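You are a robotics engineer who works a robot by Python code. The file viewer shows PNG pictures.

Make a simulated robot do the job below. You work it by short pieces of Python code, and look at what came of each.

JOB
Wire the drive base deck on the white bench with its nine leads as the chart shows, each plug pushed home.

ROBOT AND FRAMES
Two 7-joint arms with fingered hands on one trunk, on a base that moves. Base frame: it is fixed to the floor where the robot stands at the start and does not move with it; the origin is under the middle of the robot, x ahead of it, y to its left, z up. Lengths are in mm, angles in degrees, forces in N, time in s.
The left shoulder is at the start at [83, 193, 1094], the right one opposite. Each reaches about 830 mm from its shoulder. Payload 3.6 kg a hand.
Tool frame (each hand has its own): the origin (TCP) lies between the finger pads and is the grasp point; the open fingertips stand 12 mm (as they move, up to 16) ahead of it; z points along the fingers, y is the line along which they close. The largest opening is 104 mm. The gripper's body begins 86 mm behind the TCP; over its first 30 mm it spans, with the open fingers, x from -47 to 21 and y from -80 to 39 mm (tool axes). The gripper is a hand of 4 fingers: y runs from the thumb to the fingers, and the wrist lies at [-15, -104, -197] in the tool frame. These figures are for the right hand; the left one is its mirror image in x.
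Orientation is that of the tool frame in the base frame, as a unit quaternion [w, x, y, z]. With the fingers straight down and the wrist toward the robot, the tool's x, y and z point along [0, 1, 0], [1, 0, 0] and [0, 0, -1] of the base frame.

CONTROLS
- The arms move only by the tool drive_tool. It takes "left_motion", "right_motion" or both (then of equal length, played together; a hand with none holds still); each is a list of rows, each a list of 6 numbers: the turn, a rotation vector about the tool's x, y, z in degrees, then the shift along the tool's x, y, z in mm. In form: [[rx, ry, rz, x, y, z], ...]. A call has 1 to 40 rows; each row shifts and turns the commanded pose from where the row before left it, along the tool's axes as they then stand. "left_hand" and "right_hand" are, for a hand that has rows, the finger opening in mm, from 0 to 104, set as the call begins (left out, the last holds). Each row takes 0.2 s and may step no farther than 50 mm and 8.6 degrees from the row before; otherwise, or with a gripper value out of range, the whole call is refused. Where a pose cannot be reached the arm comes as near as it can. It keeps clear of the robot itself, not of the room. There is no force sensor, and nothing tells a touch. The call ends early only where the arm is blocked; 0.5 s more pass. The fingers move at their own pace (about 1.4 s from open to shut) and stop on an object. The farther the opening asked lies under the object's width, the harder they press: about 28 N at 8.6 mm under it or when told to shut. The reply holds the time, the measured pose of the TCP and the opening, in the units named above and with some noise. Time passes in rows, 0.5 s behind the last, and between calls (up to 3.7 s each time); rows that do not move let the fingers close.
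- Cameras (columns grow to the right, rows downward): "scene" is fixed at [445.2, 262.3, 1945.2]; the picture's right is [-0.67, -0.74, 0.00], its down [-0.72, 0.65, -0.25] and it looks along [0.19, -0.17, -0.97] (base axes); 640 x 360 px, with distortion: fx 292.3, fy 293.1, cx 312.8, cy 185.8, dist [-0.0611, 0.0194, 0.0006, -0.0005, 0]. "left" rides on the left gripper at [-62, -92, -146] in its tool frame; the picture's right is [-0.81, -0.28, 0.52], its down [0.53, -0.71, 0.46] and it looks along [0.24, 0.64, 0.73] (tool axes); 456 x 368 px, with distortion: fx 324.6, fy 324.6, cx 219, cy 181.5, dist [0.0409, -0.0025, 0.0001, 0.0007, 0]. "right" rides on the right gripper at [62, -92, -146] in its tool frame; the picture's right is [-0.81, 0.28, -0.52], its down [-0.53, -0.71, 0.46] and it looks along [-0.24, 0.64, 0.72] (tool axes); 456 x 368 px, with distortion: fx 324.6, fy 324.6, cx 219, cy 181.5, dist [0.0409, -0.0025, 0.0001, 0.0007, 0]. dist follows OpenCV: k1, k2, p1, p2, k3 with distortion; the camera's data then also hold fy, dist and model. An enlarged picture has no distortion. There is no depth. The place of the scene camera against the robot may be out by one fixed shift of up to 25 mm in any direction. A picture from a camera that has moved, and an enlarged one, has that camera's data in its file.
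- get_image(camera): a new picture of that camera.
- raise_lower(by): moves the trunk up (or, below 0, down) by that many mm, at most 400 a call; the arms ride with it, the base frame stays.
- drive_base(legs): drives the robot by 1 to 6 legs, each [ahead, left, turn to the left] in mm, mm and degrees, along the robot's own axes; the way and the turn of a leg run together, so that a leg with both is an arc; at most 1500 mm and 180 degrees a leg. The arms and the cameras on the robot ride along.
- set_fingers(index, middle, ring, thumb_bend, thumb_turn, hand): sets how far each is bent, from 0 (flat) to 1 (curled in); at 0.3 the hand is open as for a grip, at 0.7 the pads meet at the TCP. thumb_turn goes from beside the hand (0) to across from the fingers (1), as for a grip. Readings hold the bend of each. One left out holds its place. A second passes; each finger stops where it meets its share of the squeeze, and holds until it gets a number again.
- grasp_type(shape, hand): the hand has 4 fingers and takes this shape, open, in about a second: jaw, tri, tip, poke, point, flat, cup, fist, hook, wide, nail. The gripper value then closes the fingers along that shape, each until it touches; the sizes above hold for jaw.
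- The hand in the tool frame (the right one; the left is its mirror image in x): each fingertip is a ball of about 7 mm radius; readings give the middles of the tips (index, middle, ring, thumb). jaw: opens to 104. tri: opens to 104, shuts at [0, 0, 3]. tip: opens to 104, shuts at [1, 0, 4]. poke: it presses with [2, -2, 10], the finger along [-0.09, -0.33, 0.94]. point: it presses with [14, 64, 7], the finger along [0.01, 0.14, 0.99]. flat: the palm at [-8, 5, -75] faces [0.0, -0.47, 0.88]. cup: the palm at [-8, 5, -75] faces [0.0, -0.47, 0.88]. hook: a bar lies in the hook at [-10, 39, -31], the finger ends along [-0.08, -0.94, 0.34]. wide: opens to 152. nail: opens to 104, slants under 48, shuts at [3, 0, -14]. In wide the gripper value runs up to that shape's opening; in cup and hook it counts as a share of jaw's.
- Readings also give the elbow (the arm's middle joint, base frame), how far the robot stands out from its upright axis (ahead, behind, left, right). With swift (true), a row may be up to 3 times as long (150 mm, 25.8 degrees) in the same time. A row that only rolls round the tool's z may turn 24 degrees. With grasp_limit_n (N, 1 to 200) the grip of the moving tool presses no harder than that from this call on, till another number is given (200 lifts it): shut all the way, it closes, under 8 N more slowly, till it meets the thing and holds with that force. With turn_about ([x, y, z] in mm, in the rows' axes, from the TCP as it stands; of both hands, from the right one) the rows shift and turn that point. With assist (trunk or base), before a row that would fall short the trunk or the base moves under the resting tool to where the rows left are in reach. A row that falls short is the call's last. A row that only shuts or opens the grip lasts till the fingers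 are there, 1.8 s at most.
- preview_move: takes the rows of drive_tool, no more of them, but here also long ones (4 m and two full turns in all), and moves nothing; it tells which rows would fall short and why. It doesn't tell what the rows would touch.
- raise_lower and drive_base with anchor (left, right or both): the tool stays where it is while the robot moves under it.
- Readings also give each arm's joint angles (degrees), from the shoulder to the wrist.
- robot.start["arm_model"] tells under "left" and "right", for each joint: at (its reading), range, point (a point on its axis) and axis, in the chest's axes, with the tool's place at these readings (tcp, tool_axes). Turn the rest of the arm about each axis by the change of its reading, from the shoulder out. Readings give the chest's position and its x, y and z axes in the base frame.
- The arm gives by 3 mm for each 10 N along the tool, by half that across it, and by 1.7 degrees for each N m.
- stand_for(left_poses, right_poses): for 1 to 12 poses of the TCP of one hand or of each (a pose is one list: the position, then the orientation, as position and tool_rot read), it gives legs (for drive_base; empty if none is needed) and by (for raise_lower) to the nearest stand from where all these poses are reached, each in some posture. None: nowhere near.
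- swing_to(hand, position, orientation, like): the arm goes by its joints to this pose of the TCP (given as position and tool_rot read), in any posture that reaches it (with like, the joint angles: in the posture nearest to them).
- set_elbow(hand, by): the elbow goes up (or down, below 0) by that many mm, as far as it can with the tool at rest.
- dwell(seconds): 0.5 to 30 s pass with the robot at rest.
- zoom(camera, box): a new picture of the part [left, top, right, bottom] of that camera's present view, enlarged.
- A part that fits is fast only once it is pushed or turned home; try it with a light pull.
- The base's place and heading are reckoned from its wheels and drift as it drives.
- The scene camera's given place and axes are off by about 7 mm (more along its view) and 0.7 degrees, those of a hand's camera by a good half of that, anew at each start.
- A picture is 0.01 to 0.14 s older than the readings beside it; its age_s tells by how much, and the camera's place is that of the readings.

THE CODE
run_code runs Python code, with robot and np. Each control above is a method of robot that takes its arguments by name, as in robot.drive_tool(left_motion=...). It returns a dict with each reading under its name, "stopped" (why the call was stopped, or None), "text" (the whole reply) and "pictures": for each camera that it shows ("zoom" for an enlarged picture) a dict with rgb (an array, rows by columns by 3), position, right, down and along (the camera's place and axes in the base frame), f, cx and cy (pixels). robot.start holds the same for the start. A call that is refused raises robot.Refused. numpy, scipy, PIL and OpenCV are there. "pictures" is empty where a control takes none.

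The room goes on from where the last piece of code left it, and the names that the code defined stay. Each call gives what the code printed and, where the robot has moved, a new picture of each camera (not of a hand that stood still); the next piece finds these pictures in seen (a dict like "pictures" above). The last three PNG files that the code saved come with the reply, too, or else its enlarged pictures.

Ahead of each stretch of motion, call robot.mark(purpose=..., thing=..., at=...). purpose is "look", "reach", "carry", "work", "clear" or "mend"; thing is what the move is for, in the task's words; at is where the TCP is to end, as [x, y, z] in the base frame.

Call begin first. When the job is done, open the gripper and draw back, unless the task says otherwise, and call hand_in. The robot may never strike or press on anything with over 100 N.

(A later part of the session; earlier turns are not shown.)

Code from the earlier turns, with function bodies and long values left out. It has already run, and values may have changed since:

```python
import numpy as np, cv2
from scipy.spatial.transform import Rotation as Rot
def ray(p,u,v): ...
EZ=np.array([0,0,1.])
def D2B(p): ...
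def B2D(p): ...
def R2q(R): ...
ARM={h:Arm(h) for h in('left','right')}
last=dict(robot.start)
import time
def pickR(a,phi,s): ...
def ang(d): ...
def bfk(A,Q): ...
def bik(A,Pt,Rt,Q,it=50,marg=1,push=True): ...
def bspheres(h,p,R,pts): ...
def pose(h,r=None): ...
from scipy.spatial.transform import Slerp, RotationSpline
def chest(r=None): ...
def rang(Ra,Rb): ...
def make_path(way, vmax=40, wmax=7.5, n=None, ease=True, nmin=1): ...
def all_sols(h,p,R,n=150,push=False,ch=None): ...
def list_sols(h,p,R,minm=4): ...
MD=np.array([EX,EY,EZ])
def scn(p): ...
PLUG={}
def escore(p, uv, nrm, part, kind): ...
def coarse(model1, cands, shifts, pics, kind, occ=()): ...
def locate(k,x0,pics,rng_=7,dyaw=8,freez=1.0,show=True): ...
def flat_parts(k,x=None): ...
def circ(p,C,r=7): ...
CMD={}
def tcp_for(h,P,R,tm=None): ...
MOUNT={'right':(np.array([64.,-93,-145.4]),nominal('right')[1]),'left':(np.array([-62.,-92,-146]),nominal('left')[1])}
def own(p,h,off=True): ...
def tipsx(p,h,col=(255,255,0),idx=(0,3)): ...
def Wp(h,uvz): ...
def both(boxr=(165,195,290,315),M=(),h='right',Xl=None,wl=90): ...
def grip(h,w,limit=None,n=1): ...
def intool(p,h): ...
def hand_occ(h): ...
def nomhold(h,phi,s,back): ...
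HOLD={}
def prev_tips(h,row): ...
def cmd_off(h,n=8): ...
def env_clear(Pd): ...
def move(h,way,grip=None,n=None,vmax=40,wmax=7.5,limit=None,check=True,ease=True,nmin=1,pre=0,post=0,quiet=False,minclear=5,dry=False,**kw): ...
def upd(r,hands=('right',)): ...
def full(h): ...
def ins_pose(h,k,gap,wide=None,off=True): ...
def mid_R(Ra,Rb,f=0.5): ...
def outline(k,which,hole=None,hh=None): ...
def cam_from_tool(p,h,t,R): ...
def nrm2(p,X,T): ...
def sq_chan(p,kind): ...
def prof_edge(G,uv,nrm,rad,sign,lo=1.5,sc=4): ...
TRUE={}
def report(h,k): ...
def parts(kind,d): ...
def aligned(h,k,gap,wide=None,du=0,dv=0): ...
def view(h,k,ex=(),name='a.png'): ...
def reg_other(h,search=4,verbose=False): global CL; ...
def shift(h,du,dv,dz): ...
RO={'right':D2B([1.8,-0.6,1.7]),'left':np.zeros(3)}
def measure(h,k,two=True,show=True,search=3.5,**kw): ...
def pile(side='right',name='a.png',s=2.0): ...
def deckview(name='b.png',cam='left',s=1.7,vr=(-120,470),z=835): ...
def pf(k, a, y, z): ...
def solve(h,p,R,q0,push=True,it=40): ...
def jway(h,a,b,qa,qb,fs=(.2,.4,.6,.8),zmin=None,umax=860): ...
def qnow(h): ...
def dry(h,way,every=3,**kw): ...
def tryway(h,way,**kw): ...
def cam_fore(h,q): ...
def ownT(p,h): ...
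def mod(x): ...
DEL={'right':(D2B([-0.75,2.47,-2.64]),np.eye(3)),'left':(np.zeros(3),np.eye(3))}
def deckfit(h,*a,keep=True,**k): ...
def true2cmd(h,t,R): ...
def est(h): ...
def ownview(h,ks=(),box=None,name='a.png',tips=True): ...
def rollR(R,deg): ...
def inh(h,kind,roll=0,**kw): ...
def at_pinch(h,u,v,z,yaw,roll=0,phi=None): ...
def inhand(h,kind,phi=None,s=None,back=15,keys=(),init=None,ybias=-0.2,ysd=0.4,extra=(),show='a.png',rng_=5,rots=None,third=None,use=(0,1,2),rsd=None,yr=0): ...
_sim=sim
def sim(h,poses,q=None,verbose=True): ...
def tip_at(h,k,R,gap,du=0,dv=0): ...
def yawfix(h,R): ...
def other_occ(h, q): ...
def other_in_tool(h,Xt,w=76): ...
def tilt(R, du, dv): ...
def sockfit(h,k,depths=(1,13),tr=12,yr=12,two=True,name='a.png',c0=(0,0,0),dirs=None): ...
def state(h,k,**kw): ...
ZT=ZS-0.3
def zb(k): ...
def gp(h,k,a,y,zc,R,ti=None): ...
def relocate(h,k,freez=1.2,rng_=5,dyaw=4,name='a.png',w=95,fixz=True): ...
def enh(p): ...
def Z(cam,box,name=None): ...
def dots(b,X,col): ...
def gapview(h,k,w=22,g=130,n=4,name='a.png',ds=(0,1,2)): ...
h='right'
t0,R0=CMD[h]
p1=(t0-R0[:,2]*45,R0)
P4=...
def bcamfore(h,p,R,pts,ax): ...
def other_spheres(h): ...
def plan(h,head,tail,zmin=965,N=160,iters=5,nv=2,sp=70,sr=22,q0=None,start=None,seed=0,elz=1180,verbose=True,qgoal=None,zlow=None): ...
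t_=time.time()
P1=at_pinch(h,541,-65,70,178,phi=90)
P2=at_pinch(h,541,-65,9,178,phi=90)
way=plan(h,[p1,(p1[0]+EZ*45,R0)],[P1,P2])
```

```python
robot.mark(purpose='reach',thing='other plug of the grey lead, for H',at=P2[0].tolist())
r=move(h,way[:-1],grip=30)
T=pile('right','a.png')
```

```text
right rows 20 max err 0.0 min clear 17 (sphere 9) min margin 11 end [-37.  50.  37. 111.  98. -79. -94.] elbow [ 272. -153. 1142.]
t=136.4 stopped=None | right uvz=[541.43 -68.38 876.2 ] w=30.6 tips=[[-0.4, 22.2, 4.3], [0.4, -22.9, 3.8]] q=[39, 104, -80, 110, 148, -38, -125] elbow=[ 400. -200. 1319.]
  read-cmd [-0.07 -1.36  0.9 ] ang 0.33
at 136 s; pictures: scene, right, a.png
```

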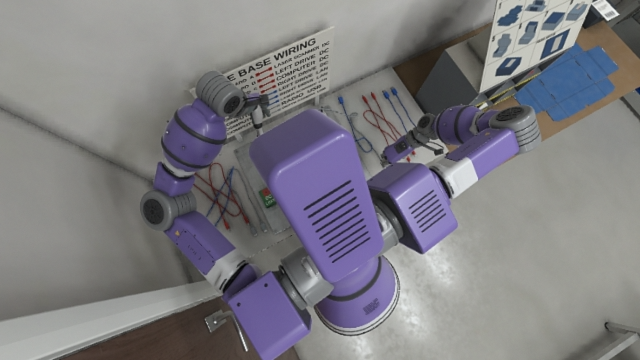

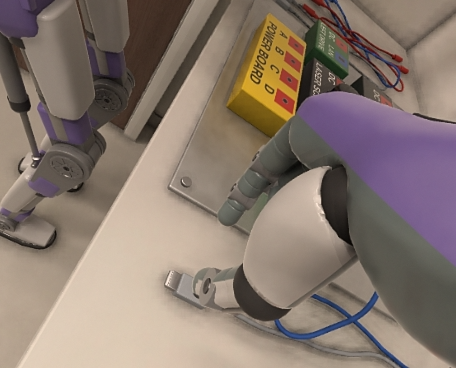

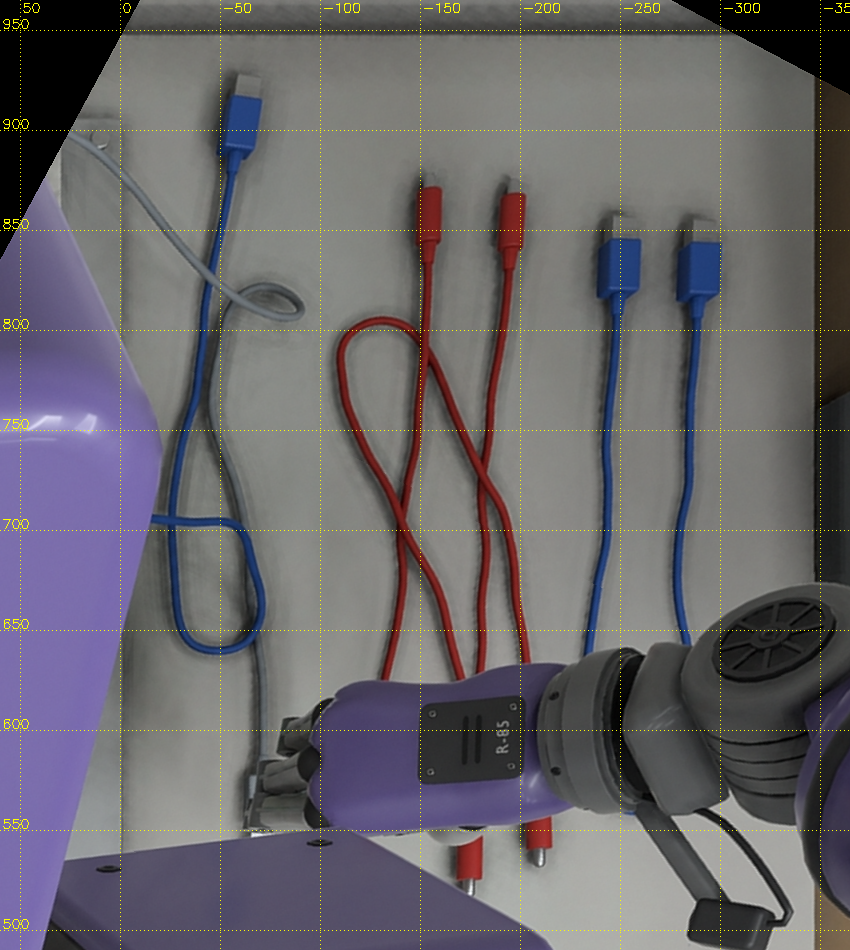

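```python
robot.mark(purpose='reach',thing='other plug of the grey lead, for H',at=P2[0].tolist())
r=robot.set_elbow(hand='right',by=-180); upd(r)
print(B2D(cmd_off(h).mean(0)+pose(h)[0]-CMD[h][0]) if False else B2D(pose(h)[0]-CMD[h][0]))
t,R=pose(h)
deckfit(h,main='D',init=(t+RO[h],R),show='b.png',search=5,keep=False)
p=cam_from_tool(full(h),h,*TRUE[h]); 
def onplane(p,u,v,z):
    o,d=ray(p,u,v); return B2D(o+d*(z-o[2])/d[2])
print(onplane(p,180,283,805))
```

```text
t=139.3 stopped=None | right uvz=[541.89 -68.16 876.1 ] w=30.6 tips=[[-0.4, 22.2, 4.3], [0.4, -22.9, 3.8]] q=[143, 130, -142, 111, 98, -80, -94] elbow=[ 273. -153. 1139.]
[ 0.39 -1.14  0.8 ]
deck: true-cmd [3.62 3.18 0.14] true-read [ 3.24  4.32 -0.66] rot [-0.15  0.    0.33] [] sd [0.53 0.82 0.53] D:36/36,24/24
[553.48 -65.91 805.  ]
at 139 s; pictures: scene, b.png
```

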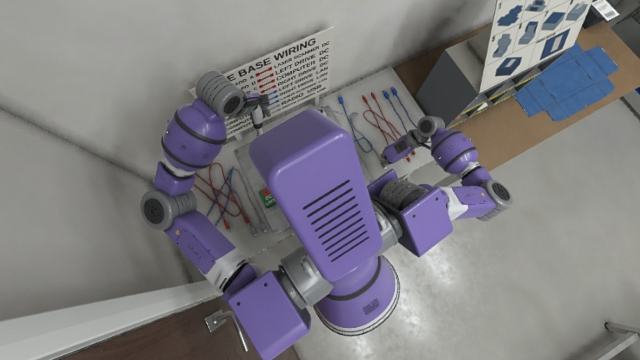

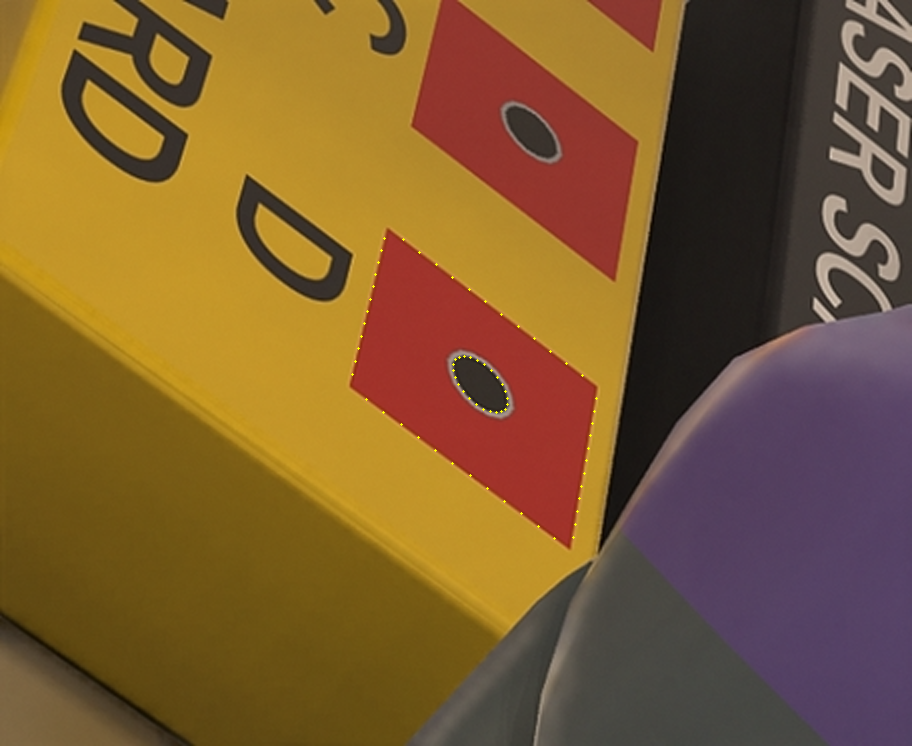

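```python
A=ARM[h]; ch=chest()
def jpath(qa,qb,n=9):
    Q=np.array([qa+(qb-qa)*s for s in np.linspace(0,1,n)]); p,R,pts,ax=bfk(A,Q); 
    for q,pp,e in zip(Q,p,pts): print(q.round(),B2D(ch[1]@pp+ch[0]).round(),B2D(ch[1]@e[3]+ch[0]).round())
qa=np.array(last['right_joint angles']); qb=qa.copy(); qb[:3]=[qa[0]-180,180-qa[1],qa[2]+180]
jpath(qa,qb)
print(robot.preview_move(right_motion=[[0,0,0,0,0,1]])['text'])
print({k:v for k,v in last.items() if 'trunk' in k})
```

```text
[ 143.  130. -142.  111.   98.  -80.  -94.] [543. -67. 877.] [ 273. -152. 1142.]
[ 121.  120. -120.  111.   98.  -80.  -94.] [ 543. -162.  936.] [ 286. -184. 1225.]
[ 98. 110. -97. 111.  98. -80. -94.] [ 585. -187.  985.] [ 335. -198. 1280.]
[ 76. 100. -74. 111.  98. -80. -94.] [ 639. -153.  995.] [ 396. -200. 1293.]
[ 53.  90. -52. 111.  98. -80. -94.] [670. -85. 971.] [ 443. -194. 1265.]
[ 31.  80. -30. 111.  98. -80. -94.] [671. -19. 938.] [ 455. -186. 1213.]
[  8.  70.  -7. 111.  98. -80. -94.] [649.  16. 909.] [ 426. -176. 1160.]
[-14.  60.  16. 111.  98. -80. -94.] [609.   1. 886.] [ 359. -166. 1130.]
[-37.  50.  38. 111.  98. -80. -94.] [543. -67. 877.] [ 273. -152. 1142.]
every row is in reach
right fingertips at the last pose, as now bent (base frame): [[514.0, -177.0, 871.0], [515.0, -204.0, 922.0], [530.0, -212.0, 930.0], [502.0, -220.0, 872.0]]
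{'trunk travel left (down, up)': [-495.0, 41.0]}
at 139 s; pictures: scene
```

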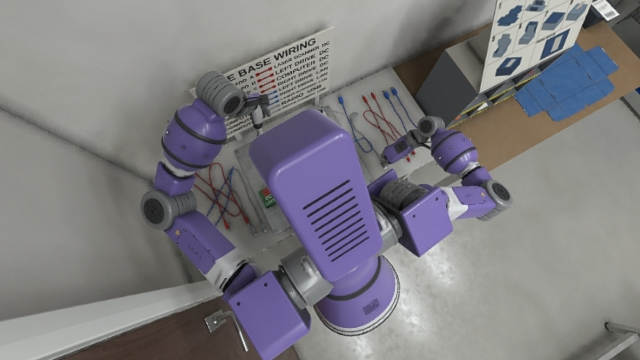

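```python
t,R=TRUE[h]; DEL[h]=(D2B([1.5,1.0,0]),np.eye(3))
PLUG['g1a']=np.array([549,-66,804.8,183.])
relocate(h,'g1a',freez=0.3,rng_=9,dyaw=8,fixz=False)
arch=np.array([(673,93,875),(673,85,905),(672,55,925),(675,10,915),(680,-30,885),(680,-55,845),(660,-68,812)],float); arch=np.concatenate([np.linspace(a,b,6) for a,b in zip(arch,arch[1:])])
x=PLUG['g1a']
for dz in (60,80):
  Pn=at_pinch(h,x[0]+14,x[1],dz,x[3],phi=90)
  Q,m,cl,el=all_sols(h,*Pn,400); kk=(Q[:,0]<0)&(Q[:,2]>0)&(Q[:,5]<0)&(m>10); Q=Q[kk]; Q=Q[np.argsort(Q[:,1])]
  for qb in Q[::max(1,len(Q)//5)]:
    Qs=qa+np.linspace(0,1,25)[:,None]*(qb-qa); p,R_,pts,ax=bfk(A,Qs); S,rad=bspheres(h,p,R_,pts); S=np.concatenate([S,(p+R_@[0,22,4])[:,None],(p+R_@[0,-22,4])[:,None]],1); rad=np.r_[rad,9,9]
    W=(S@ch[1].T+ch[0])@MD.T; cl=(env_clear(W.reshape(-1,3)).reshape(25,-1)-rad).min(); da=(np.linalg.norm(W[:,:,None]-arch,axis=3)-rad[:,None]).min()
    print(dz,qb.round(),'env %.0f arch %.0f'%(cl,da),'len %.0f'%np.linalg.norm(np.diff(p,axis=0),axis=1).sum(), np.round(cam_fore(h,qb)))
```

```text
g1a [550.03 -69.57 804.9  177.  ] dz 0.08 +- 0.29 score 0.78 0.5 tips(a,left,up) [  7.19 -25.39  70.72   7.21  19.72  71.22]
60 [ -13.   33.   40.  106.   80. -103.  -94.] env 43 arch 1 len 716 [86. 40.]
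60 [-17.  37.  38. 106.  85. -98. -93.] env 38 arch 3 len 685 [83. 46.]
60 [-23.  43.  35. 106.  90. -90. -93.] env 32 arch -2 len 646 [77. 55.]
60 [-33.  53.  33. 106.  99. -77. -94.] env 27 arch 5 len 588 [64. 70.]
60 [-48.  65.  34. 106. 110. -63. -98.] env 24 arch 28 len 541 [44. 84.]
60 [ -54.   68.   36.  106.  114.  -58. -100.] env 24 arch 31 len 533 [37. 87.]
80 [ -16.   36.   41.  109.   85. -102.  -91.] env 56 arch -3 len 682 [87. 39.]
80 [-25.  45.  38. 109.  92. -91. -91.] env 47 arch -1 len 630 [79. 53.]
80 [-31.  51.  37. 109.  97. -82. -91.] env 43 arch 3 len 598 [71. 63.]
80 [-38.  56.  37. 109. 102. -75. -93.] env 40 arch 14 len 573 [63. 71.]
80 [-42.  59.  38. 109. 105. -72. -94.] env 38 arch 19 len 561 [58. 75.]
80 [-44.  60.  38. 109. 106. -70. -94.] env 37 arch 21 len 557 [56. 77.]
at 139 s; pictures: a.png
```

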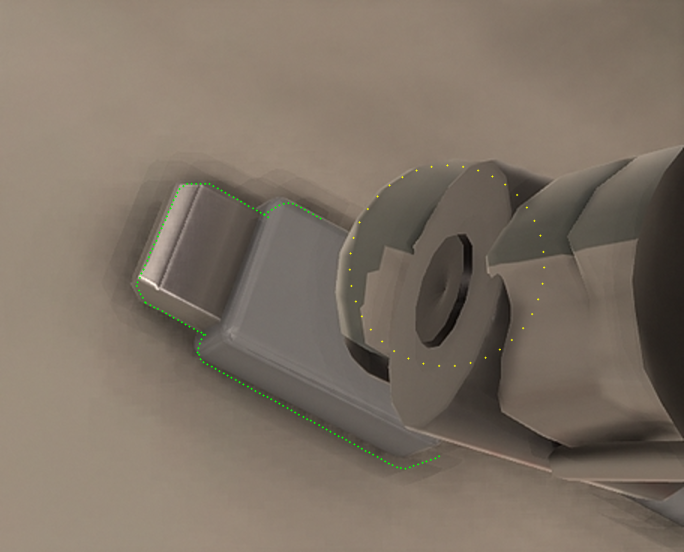

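```python
x=PLUG['g1a']
R=rollR(pickR(ang(x[3]),90,1),3)
Pk=gp(h,'g1a',-13.5,0,8,R)
Rs=pickR(ang(90),90,1); S1=(D2B([728,185,ZT+60]),Rs); S2=(D2B([728,185,ZT+12]),Rs)
for via in ([(590,-100,930,0.05),(700,-40,1000,0.5),(735,130,975,0.9)],[(640,-100,940,0.05),(760,-20,1000,0.5),(760,140,975,0.9)]):
    way=[Pk,(Pk[0]+EZ*40,R)]+[(D2B(v[:3]),mid_R(R,Rs,v[3])) for v in via]+[S1,S2]
    dry(h,way)
```

```text
right rows 20 max err 3.6 min clear 41 (sphere 9) min margin 1 end [  83.   51. -112.  123.   14.  -72.  104.] elbow [ 599.  -88. 1177.]
  camera near forearm in rows [0, 1, 2, 3, 4, 5]
[547. -68. 854.] [ 156.  140. -144.  108.   87.  -91.  -95.] 0.0 85 [ 276. -116. 1083.]
[567. -78. 880.] [ 154.  134. -143.  109.   90.  -88.  -89.] 0.0 109 [ 288. -137. 1105.]
[615. -91. 959.] [ 136.  118. -128.  111.  106.  -73.  -73.] 0.0 131 [ 311. -183. 1193.]
[685. -52. 998.] [ 126.  108. -119.  118.  101.  -54.  -39.] 0.0 157 [ 351. -198. 1235.]
[726.  28. 994.] [ 116.   95. -116.  129.   65.  -43.   22.] 0.0 150 [ 417. -199. 1260.]
[734. 139. 970.] [ 105.   69. -113.  137.   33.  -65.   84.] 0.0 146 [ 548. -151. 1257.]
[728. 185. 872.] [  86.   52. -112.  126.   17.  -73.  103.] 0.0 59 [ 601.  -92. 1190.]
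every row is in reach
right rows 21 max err 2.7 min clear 41 (sphere 9) min margin 1 end [  81.   51. -110.  123.   14.  -72.  103.] elbow [ 595.  -90. 1172.]
  camera near forearm in rows [0, 1, 2, 3, 4]
[547. -68. 855.] [ 156.  140. -144.  108.   88.  -90.  -95.] 0.0 86 [ 276. -116. 1084.]
[570. -76. 877.] [ 157.  135. -144.  109.   89.  -89.  -89.] 0.0 106 [ 292. -132. 1096.]
[651. -97. 948.] [ 135.  106. -133.  102.  114.  -68.  -83.] 0.0 118 [ 368. -197. 1225.]
[729. -53. 990.] [ 122.   96. -119.  106.  112.  -52.  -52.] 0.0 138 [ 411. -199. 1257.]
[767.   8. 998.] [ 114.   90. -113.  116.   84.  -41.   -1.] 0.0 109 [ 445. -194. 1266.]
[764. 120. 981.] [ 105.   72. -110.  130.   41.  -56.   68.] 0.0 115 [ 532. -161. 1261.]
[729. 184. 907.] [  89.   55. -109.  131.   21.  -75.  100.] 0.0 91 [ 596. -102. 1204.]
every row is in reach
at 139 s; pictures: scene
```

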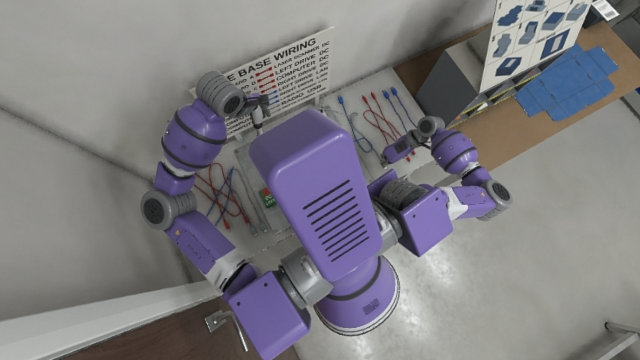

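```python
robot.mark(purpose='reach',thing='other plug of the grey lead, for H',at=Pk[0].tolist())
r=move(h,[gp(h,'g1a',-13.5,0,24,R)],grip=27,n=3,post=1)
relocate(h,'g1a',freez=1.0,rng_=4,dyaw=4,fixz=False)
```

```text
right rows 3 max err 0.0 min clear 67 (sphere 9) min margin 1 end [ 165.  146. -146.  104.   77.  -96.  -97.] elbow [ 294.  -87. 1046.]
  camera near forearm in rows [0, 1, 2]
t=140.5 stopped=None | right uvz=[564.59 -68.55 827.7 ] w=25.7 tips=[[0.1, 19.9, 3.7], [0.5, -21.1, 3.2]] q=[165, 145, -146, 104, 78, -95, -96] elbow=[ 295.  -93. 1046.]
  read-cmd [ 2.07  2.53 -0.89] ang 0.68
g1a [548.98 -72.08 805.2  178.46] dz 0.38 +- 0.37 score 0.88 0.81 tips(a,left,up) [-15.39 -22.09  23.28 -13.95  18.81  25.92]
at 140 s; pictures: scene, right, a.png
```

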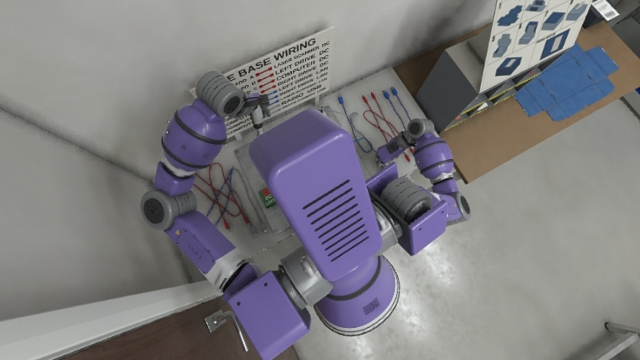

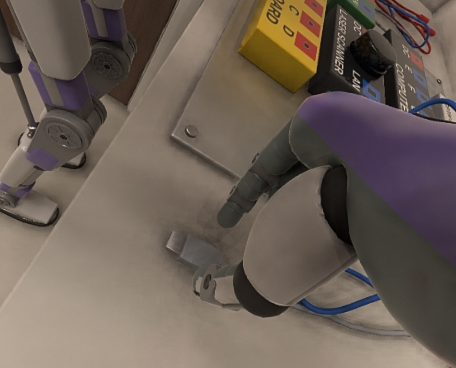

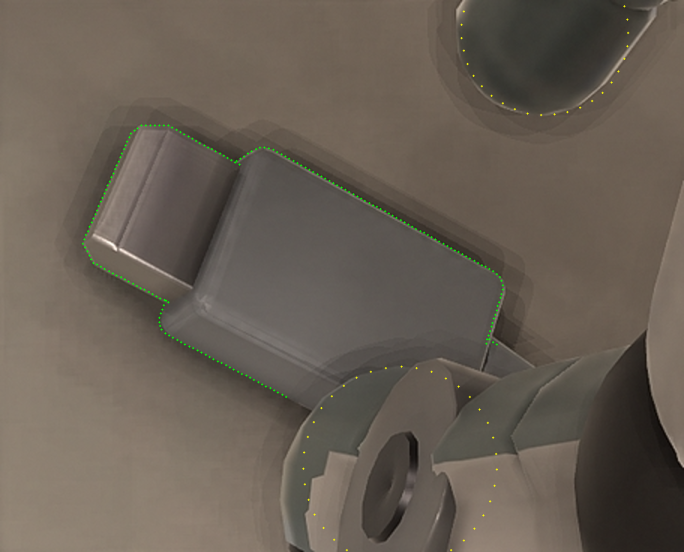

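```python
r=robot.set_elbow(hand='right',by=150); upd(r)
relocate(h,'g1a',freez=1.0,rng_=4,dyaw=2,fixz=False,name=None)
R=rollR(pickR(ang(PLUG['g1a'][3]),90,1),3)
r=move(h,[gp(h,'g1a',-13.5,0,7.0,R)],n=3,post=1)
relocate(h,'g1a',freez=1.0,rng_=3,dyaw=2,fixz=False)
```

```text
t=140.9 stopped=None | right uvz=[564.69 -68.52 827.8 ] w=25.5 tips=[[0.1, 19.9, 3.7], [0.5, -21.1, 3.2]] q=[165, 145, -146, 104, 78, -95, -96] elbow=[ 295.  -93. 1046.]
['right hand out of reach, approached as far as the arm can: row 1']
g1a [548.93 -72.   805.   178.48] dz 0.18 +- 0.41 score 0.87 0.78 tips(a,left,up) [-15.45 -21.99  23.48 -13.99  18.9   26.13]
right rows 3 max err 14.2 min clear 56 (sphere 9) min margin 1 end [ 167.  146. -146.  101.   75.  -96. -100.] elbow [ 300.  -87. 1042.]
  camera near forearm in rows [0, 1, 2]
PREVIEW right hand would fall short: row 3 (row 3: joint 2, 3 at its end (1 is at the shoulder); short by 7.0 mm and 1.0 degrees; another posture of the arm reaches the last pose; with assist the robot looks for a place from which the rows are in reach)
right fingertips at the last pose, as now bent (base frame): [[532.0, -189.0, 808.0], [534.0, -213.0, 860.0], [549.0, -220.0, 868.0], [520.0, -229.0, 810.0]]
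g1a [549.44 -71.85 804.68 178.46] dz -0.14 +- 0.30 score 0.87 0.78 tips(a,left,up) [-14.93 -21.84  23.79 -13.49  19.05  26.44]
at 141 s; pictures: scene, a.png
```

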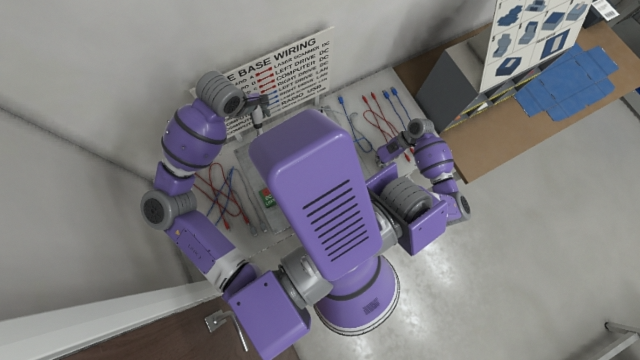

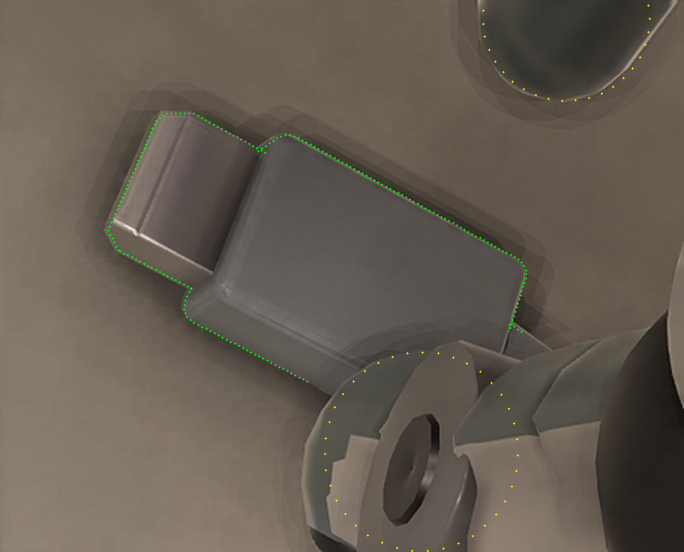

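```python
t0,R0=CMD[h]
up17=lambda p:(p[0]+EZ*17,p[1])
via=[(590,-100,930,0.05),(700,-40,1000,0.5),(735,130,975,0.9)]
way=[(t0+EZ*40,R0)]+[up17((D2B(v[:3]),mid_R(R0,Rs,v[3]))) for v in via]+[up17(S1),up17(S2)]
dry(h,way)
for d in ([0,-1.5,0],[-1.5,-1.5,-2],[-1.5,-1.5,-5]): tryway(h,[shift(h,*d)])
```

```text
right rows 19 max err 0.1 min clear 55 (sphere 9) min margin 1 end [  85.   52. -111.  126.   16.  -73.  103.] elbow [ 598.  -92. 1184.]
  camera near forearm in rows [0, 1, 2, 3]
[563. -71. 849.] [ 160.  140. -146.  107.   84.  -91.  -93.] 0.1 81 [ 288. -114. 1073.]
[ 590. -100.  948.] [ 140.  121. -130.  110.  105.  -81.  -84.] 0.0 121 [ 305. -179. 1179.]
[649. -74. 999.] [ 129.  113. -118.  115.  107.  -66.  -57.] 0.0 142 [ 326. -193. 1220.]
[ 708.  -30. 1017.] [ 121.  104. -113.  122.   93.  -50.  -19.] 0.0 166 [ 368. -201. 1248.]
[ 733.   75. 1005.] [ 113.   86. -112.  135.   52.  -51.   48.] 0.0 144 [ 461. -190. 1266.]
[730. 169. 957.] [ 100.   61. -111.  136.   30.  -73.   93.] 0.0 142 [ 580. -125. 1241.]
[728. 185. 868.] [  85.   52. -111.  126.   16.  -73.  103.] 0.0 55 [ 598.  -92. 1184.]
every row is in reach
right rows 1 max err 1.8 min clear 68 (sphere 9) min margin 1 end [ 165.  145. -146.  104.   78.  -95.  -96.] elbow [ 293.  -92. 1049.]
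  camera near forearm in rows [0]
    every row is in reach
right rows 1 max err 1.9 min clear 66 (sphere 9) min margin 1 end [ 165.  145. -146.  104.   78.  -95.  -97.] elbow [ 292.  -92. 1049.]
  camera near forearm in rows [0]
    every row is in reach
right rows 1 max err 2.3 min clear 63 (sphere 9) min margin 1 end [ 165.  146. -146.  103.   77.  -95.  -97.] elbow [ 293.  -89. 1046.]
  camera near forearm in rows [0]
    every row is in reach
at 141 s; pictures: scene
```

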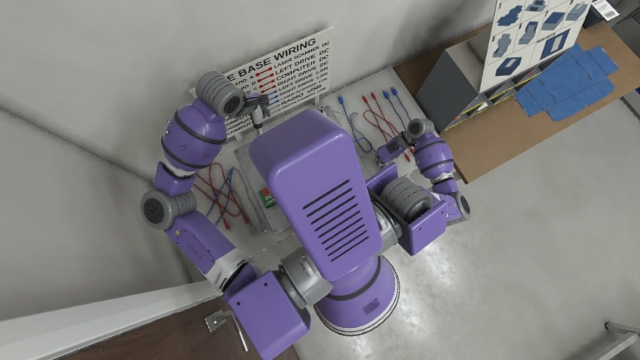

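```python
zc0=chest()[0].copy(); pl0=pose('left')[0]; pr0=pose('right')[0]
r=robot.raise_lower(by=-17); upd(r,hands=('right','left'))
print(chest()[0]-zc0, pose('left')[0]-pl0, pose('right')[0]-pr0)
for hh in('right','left'):
    c=cmd_off(hh).mean(0) if False else None
    CMD[hh]=(CMD[hh][0]-EZ*17,CMD[hh][1])
print('cmd check',B2D(cmd_off(h)+pose(h)[0]-CMD[h][0]))
relocate(h,'g1a',freez=1.5,rng_=3,dyaw=2,fixz=False)
```

```text
t=141.8 stopped=None | right uvz=[561.31 -68.25 812.9 ] w=25.7 tips=[[0.1, 19.9, 3.7], [0.5, -21.1, 3.2]] q=[163, 142, -147, 106, 82, -91, -96] elbow=[ 291. -106. 1046.] | left uvz=[ 728.51  315.65 1198.7 ] w=103.7 tips=[[-6.5, 57.9, 3.6], [0.2, -59.3, 1.9]] q=[101, 13, -49, 98, 82, -112, 51] elbow=[ 642.  580. 1228.]
[  9.4  -2.  -18.3] [ -0.3   0.2 -17.2] [ -3.2   1.1 -14.9]
Traceback (most recent call last):
  File "code142", line 8, in <module>
    print('cmd check',B2D(cmd_off(h)+pose(h)[0]-CMD[h][0]))
                      ~~~^^^^^^^^^^^^^^^^^^^^^^^^^^^^^^^^^
  File "code11", line 5, in B2D
    def B2D(p): return MD@np.array(p,float)
                       ~~^~~~~~~~~~~~~~~~~~
ValueError: matmul: Input operand 1 has a mismatch in its core dimension 0, with gufunc signature (n?,k),(k,m?)->(n?,m?) (size 4 is different from 3)
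at 142 s; pictures: scene, right, left
```

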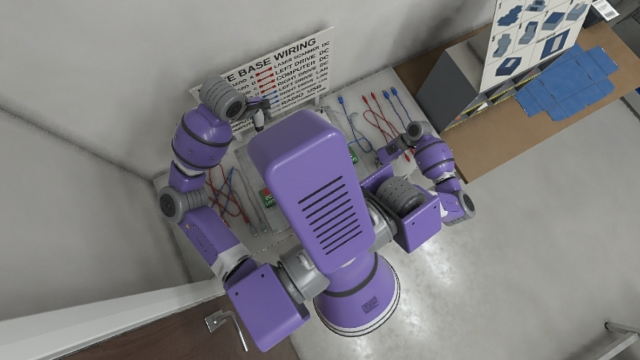

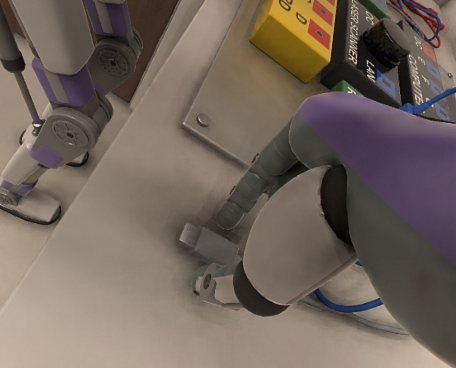

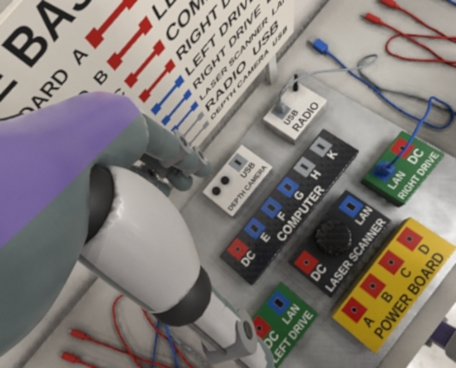

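```python
c=cmd_off(h).mean(0); print('cmd-read',B2D(c),'tracked',B2D(CMD[h][0]-pose(h)[0]), 'ang',rang(CMD[h][1],pose(h)[1]))
relocate(h,'g1a',freez=2,rng_=4,dyaw=2,fixz=False)
```

```text
cmd-read [ 1.06 -0.99 -0.32] tracked [ 1.21 -2.83 -1.31] ang 0.5697816397495907
g1a [550.53 -71.74 803.36 178.5 ] dz -1.46 +- 0.56 score 1.00 0.87 tips(a,left,up) [-13.86 -21.69   8.12 -12.39  19.21  10.76]
at 142 s; pictures: scene, a.png
```

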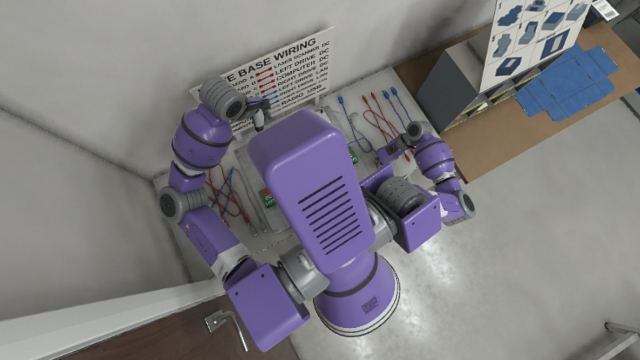

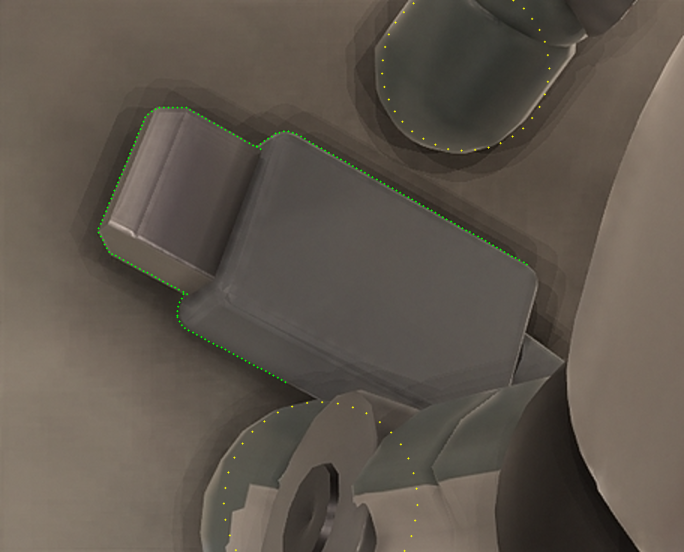

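```python
new=pose(h)[0]+c; DEL[h]=(DEL[h][0]+CMD[h][0]-new+EZ*1.4,DEL[h][1]); CMD[h]=(new,CMD[h][1])
R=rollR(pickR(ang(178.5),91,1),1)
tg=gp(h,'g1a',-13.3,0,6.3,R); print(B2D(tg[0]-CMD[h][0]))
r=move(h,[tg],n=1,post=0)
relocate(h,'g1a',freez=2,rng_=3,dyaw=2,fixz=False)
```

```text
[ 0.23 -1.94 -2.09]
right rows 1 max err 1.2 min clear 50 (sphere 9) min margin 1 end [ 164.  143. -146.  104.   83.  -92.  -99.] elbow [ 293. -101. 1043.]
  camera near forearm in rows [0]
t=142.5 stopped=None | right uvz=[563.17 -70.25 812.6 ] w=24.7 tips=[[0.0, 20.6, 4.2], [0.5, -21.1, 3.2]] q=[163, 142, -146, 103, 84, -91, -99] elbow=[ 294. -106. 1047.]
  read-cmd [0.56 0.93 2.11] ang 0.85
g1a [550.87 -71.98 802.95 178.69] dz -1.87 +- 0.47 score 0.97 0.88 tips(a,left,up) [-13.52 -20.79   8.02 -12.86  20.88   9.74]
at 142 s; pictures: scene, a.png
```

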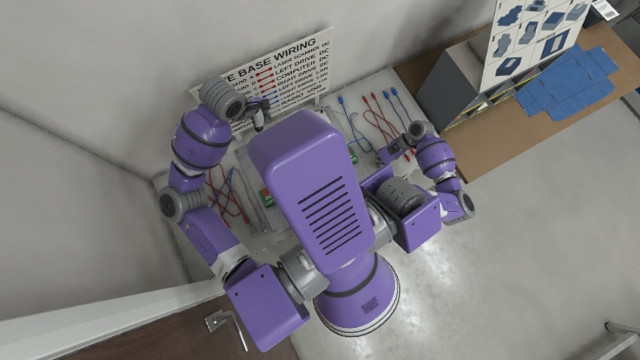

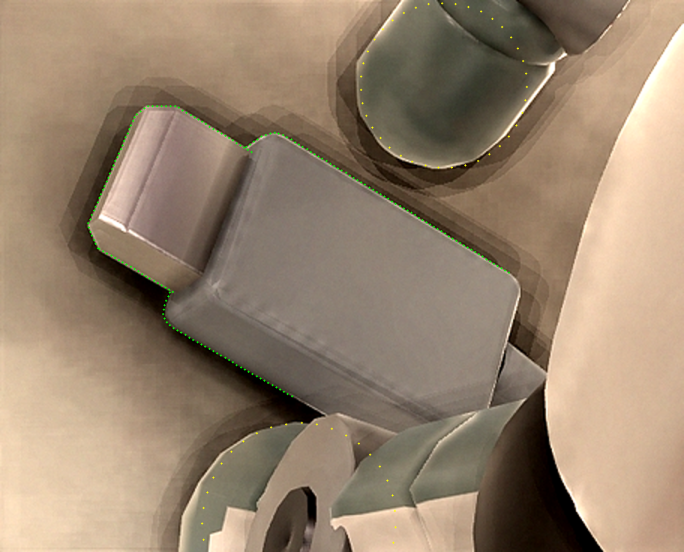

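```python
R=rollR(pickR(ang(178.5),91,1),3.5)
tg=gp(h,'g1a',-13.3,0,5.9,R); print(B2D(tg[0]-CMD[h][0]))
r=move(h,[tg],n=1,post=4,grip=6,limit=200)
inh(h,'usb',roll=0,phi=90,back=13)
```

```text
[ 0.35 -0.01 -0.41]
right rows 1 max err 1.6 min clear 49 (sphere 9) min margin 1 end [ 164.  144. -146.  106.   79.  -92.  -98.] elbow [ 291.  -97. 1040.]
  camera near forearm in rows [0]
t=144.0 stopped=None | right uvz=[563.11 -69.23 812.8 ] w=8.6 tips=[[-0.6, 12.7, 3.9], [-0.3, -11.0, 3.0]] q=[163, 143, -146, 106, 81, -91, -97] elbow=[ 291. -101. 1044.]
  read-cmd [0.16 1.95 2.72] ang 0.47
inhand x [ 1.68 -0.34  4.9  -4.34  0.83  0.76] inl 0.81 tip [23.17  0.8   8.03] centre-mid [-0.36  4.93] back 14.6
  tips in plug axes [-14.6   12.52  -3.54 -14.61 -11.05  -6.23]
at 144 s; pictures: scene, right, a.png
```

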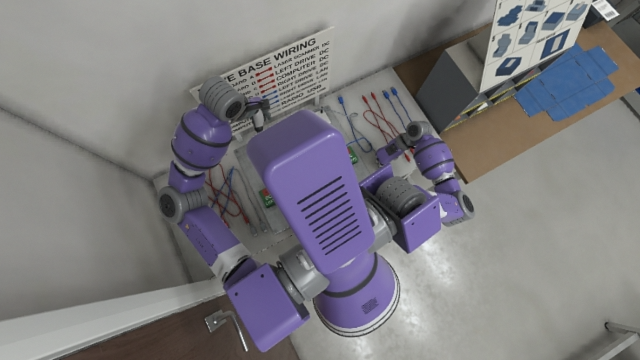

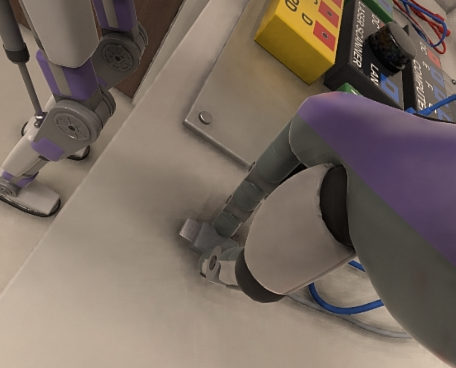

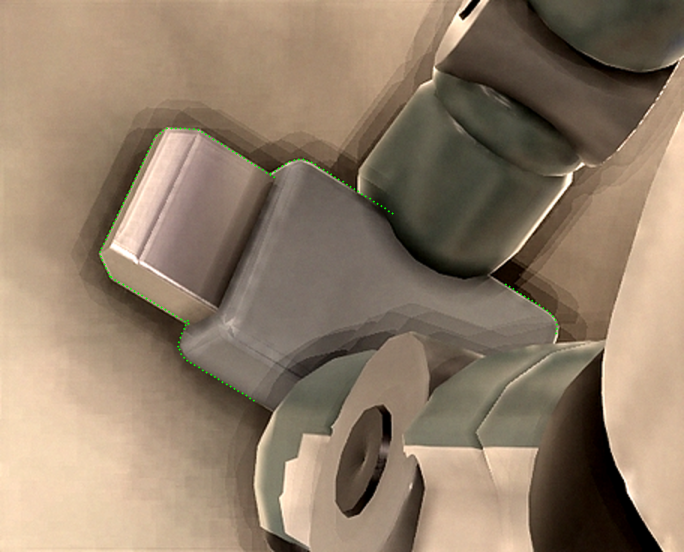

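```python
robot.mark(purpose='carry',thing='grey plug to the computer',at=S2[0].tolist())
r=move(h,[shift(h,0,0,17)],n=2,post=2)
inh(h,'usb',roll=0,phi=90,back=13,init=True)
```

```text
right rows 2 max err 0.7 min clear 57 (sphere 9) min margin 1 end [ 160.  139. -146.  108.   84.  -89.  -95.] elbow [ 288. -117. 1063.]
  camera near forearm in rows [0, 1]
t=145.3 stopped=None | right uvz=[564.4  -70.24 828.1 ] w=7.5 tips=[[2.3, 4.9, 2.1], [0.9, -5.5, 1.6]] q=[160, 140, -146, 108, 84, -89, -95] elbow=[ 288. -114. 1062.]
  read-cmd [1.45 0.94 1.02] ang 0.52
inhand x [ 0.89 -0.31  5.63 -4.34  0.84  1.03] inl 0.19 tip [24.43 -0.21  7.16] centre-mid [-0.32  5.64] back 13.8
  tips in plug axes [-13.02   5.9   -4.95 -14.6   -4.4   -6.26]
at 145 s; pictures: scene, right, a.png
```

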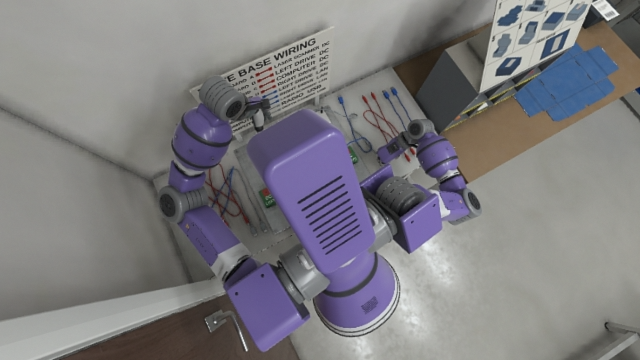

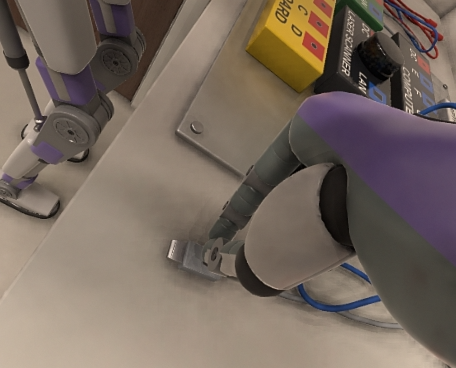

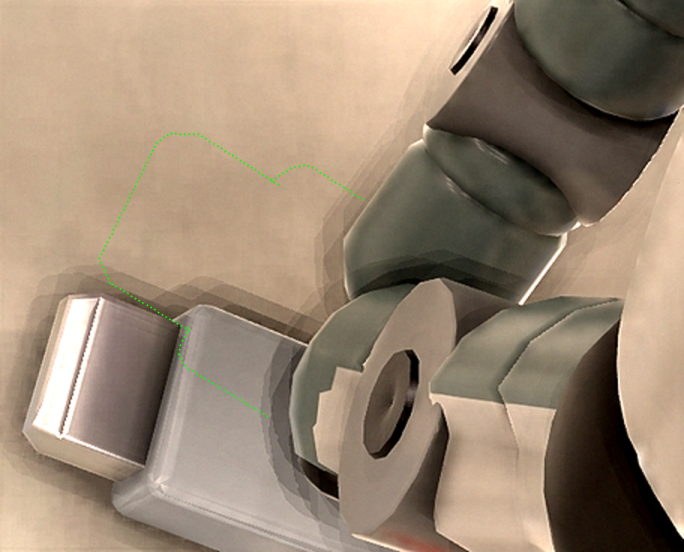

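```python
HOLD[h]=None
robot.mark(purpose='mend',thing='arm posture for the grey plug',at=shift(h,0,0,35)[0].tolist())
r=move(h,[shift(h,0,0,38)],n=2,grip=28)
PLUG['g1a'][3]=188
relocate(h,'g1a',freez=0.5,rng_=7,dyaw=12,fixz=False)
qa=np.array(last['right_joint angles']); ch=chest(); x=PLUG['g1a']
for dz in (55,):
  Pn=at_pinch(h,x[0]+14,x[1]+2,dz,180,phi=90)
  Q,m,cl,el=all_sols(h,*Pn,500); kk=(Q[:,0]<0)&(Q[:,2]>0)&(Q[:,5]<0)&(m>6); Q=Q[kk]; Q=Q[np.argsort(Q[:,1])]
  for qb in Q[::max(1,len(Q)//8)]:
    Qs=qa+np.linspace(0,1,25)[:,None]*(qb-qa); p,R_,pts,ax=bfk(A,Qs); S,rad=bspheres(h,p,R_,pts); S=np.concatenate([S,(p+R_@[0,22,4])[:,None],(p+R_@[0,-22,4])[:,None]],1); rad=np.r_[rad,9,9]
    W=(S@ch[1].T+ch[0])@MD.T; cl=(env_clear(W.reshape(-1,3)).reshape(25,-1)-rad).min(); da=(np.linalg.norm(W[:,:,None]-arch,axis=3)-rad[:,None]).min()
    print(dz,qb.round(),'env %.0f arch %.0f'%(cl,da),'len %.0f'%np.linalg.norm(np.diff(p,axis=0),axis=1).sum(), np.round(cam_fore(h,qb)))
```

```text
right rows 2 max err 0.0 min clear 78 (sphere 9) min margin 3 end [ 148.  130. -141.  113.   94.  -81.  -91.] elbow [ 287. -152. 1116.]
  camera near forearm in rows [0, 1]
t=146.3 stopped=None | right uvz=[564.73 -72.74 864.3 ] w=28.3 tips=[[0.7, 20.5, 4.4], [-0.7, -22.3, 3.3]] q=[152, 133, -141, 113, 92, -85, -91] elbow=[ 285. -139. 1100.]
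  read-cmd [ 1.78 -1.55 -0.78] ang 0.47
g1a [551.8  -78.17 805.54 187.29] dz 0.71 +- 0.36 score 0.82 0.8 tips(a,left,up) [-15.94 -24.52  58.93 -10.78  17.84  62.67]
55 [ -11.   34.   42.  108.   82. -106.  -95.] env 42 arch 4 len 753 [87. 38.]
55 [ -13.   37.   41.  108.   85. -103.  -95.] env 38 arch 4 len 736 [86. 41.]
55 [ -15.   38.   40.  108.   86. -101.  -95.] env 37 arch 4 len 725 [85. 43.]
55 [-21.  44.  38. 108.  92. -93. -94.] env 32 arch -5 len 689 [79. 52.]
55 [-26.  48.  37. 108.  95. -87. -95.] env 28 arch 0 len 665 [75. 59.]
55 [-30.  52.  37. 108.  99. -82. -95.] env 24 arch -4 len 644 [69. 65.]
55 [-31.  53.  37. 108.  99. -81. -95.] env 24 arch -4 len 641 [68. 66.]
55 [-35.  55.  37. 108. 102. -77. -96.] env 22 arch 2 len 628 [64. 70.]
55 [-40.  59.  38. 108. 105. -72. -97.] env 21 arch 7 len 613 [57. 76.]
55 [ -57.   68.   44.  108.  116.  -61. -102.] env 19 arch 21 len 591 [39. 87.]
at 146 s; pictures: scene, right, a.png
```

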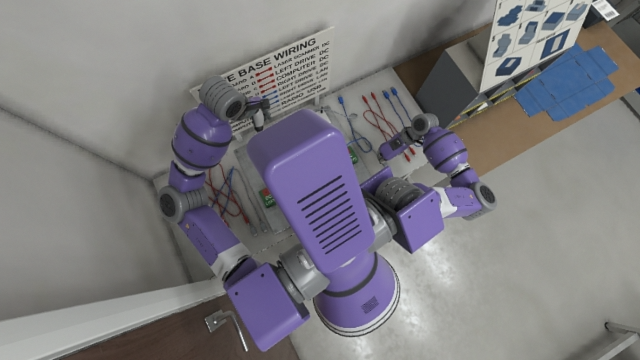

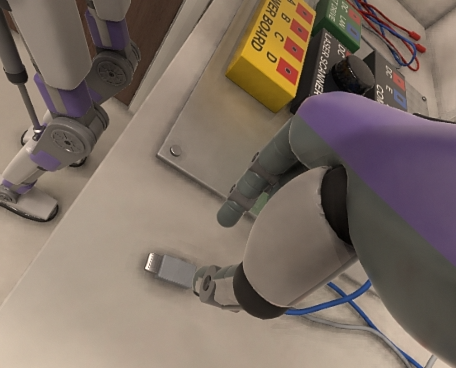

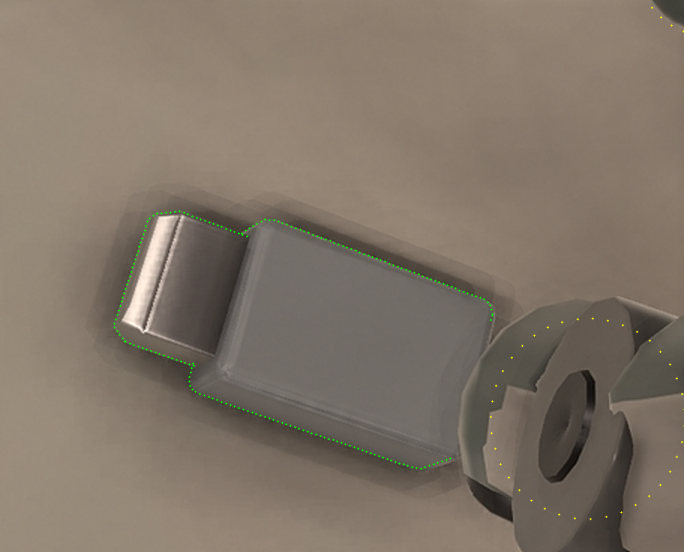

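```python
Pn=at_pinch(h,x[0]+14,x[1]+2,62,185,phi=90)
Q,m,cl,el=all_sols(h,*Pn,800); kk=(Q[:,0]<0)&(Q[:,2]>0)&(Q[:,5]<0)&(m>6); Q=Q[kk]; qb=Q[np.argmin(np.abs(Q[:,0]+50))]; print(qb.round())
def swing(h,P,like):
    r=robot.swing_to(hand=h,position=P[0].tolist(),orientation=list(map(float,R2q(P[1]))),like=[float(v) for v in like]); upd(r,hands=(h,)); CMD[h]=P
    c=cmd_off(h).mean(0); print('  cmd check',B2D(pose(h)[0]+c-P[0]),'ang %.2f'%rang(pose(h)[1],P[1])); return r
r=swing(h,Pn,qb)
DEL[h]=(D2B([1.5,1.0,0]),np.eye(3))
relocate(h,'g1a',freez=1,rng_=5,dyaw=4,fixz=False)
```

```text
[ -50.   66.   41.  108.  112.  -68. -103.]
t=152.7 stopped=None | right uvz=[565.38 -75.26 867.2 ] w=28.4 tips=[[0.7, 20.5, 4.4], [-0.7, -22.3, 3.3]] q=[-46, 64, 40, 108, 110, -70, -102] elbow=[ 325. -188. 1182.]
  cmd check [-0.16  0.1   0.09] ang 0.24
g1a [553.88 -75.9  803.71 187.14] dz -1.11 +- 0.49 score 0.75 0.71 tips(a,left,up) [-12.45 -20.59  62.7  -12.25  22.23  63.8 ]
at 153 s; pictures: scene, right, a.png
```

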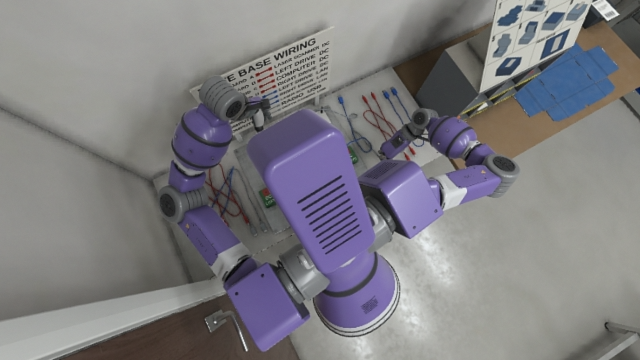

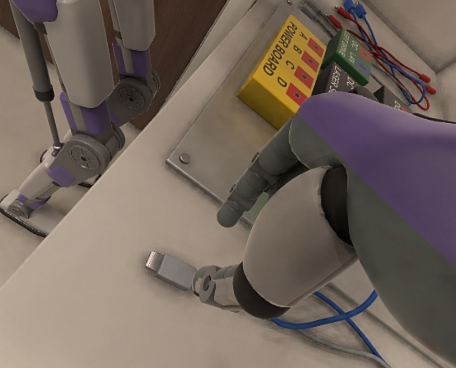

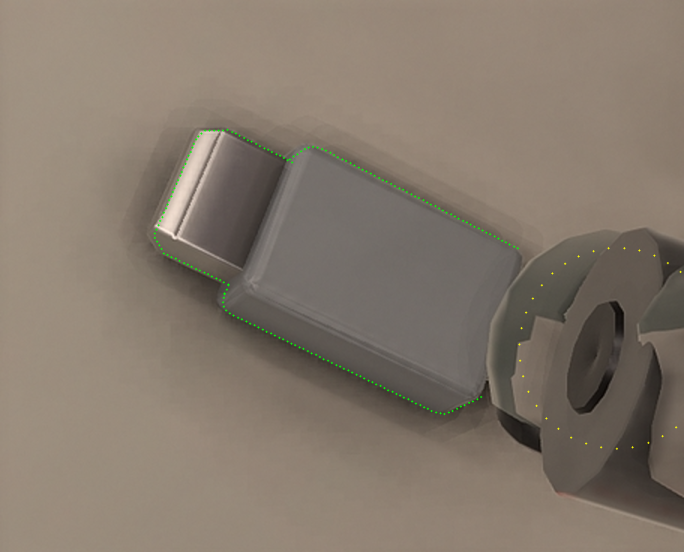

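```python
R=rollR(pickR(ang(186),80,1),2)
tg=gp(h,'g1a',-15,0,8.5,R)
robot.mark(purpose='reach',thing='other plug of the grey lead, for H',at=tg[0].tolist())
r=move(h,[(tg[0]+EZ*18,R),tg],n=5,post=0,grip=26)
relocate(h,'g1a',freez=2,rng_=4,dyaw=2,fixz=False)
```

```text
right rows 5 max err 0.0 min clear 48 (sphere 9) min margin 24 end [-23.  75.   8.  97. 111. -67. -99.] elbow [ 392. -192. 1174.]
t=154.2 stopped=None | right uvz=[566.68 -74.72 814.5 ] w=23.1 tips=[[0.0, 19.1, 5.0], [0.0, -20.8, 2.8]] q=[-27, 86, 0, 97, 123, -57, -105] elbow=[ 429. -198. 1213.]
  read-cmd [-1.81  0.04  1.56] ang 0.27
g1a [554.41 -76.49 803.53 187.18] dz -1.29 +- 0.44 score 0.83 0.68 tips(a,left,up) [-15.33 -19.69   8.45 -14.89  20.11  12.  ]
at 154 s; pictures: scene, right, a.png
```

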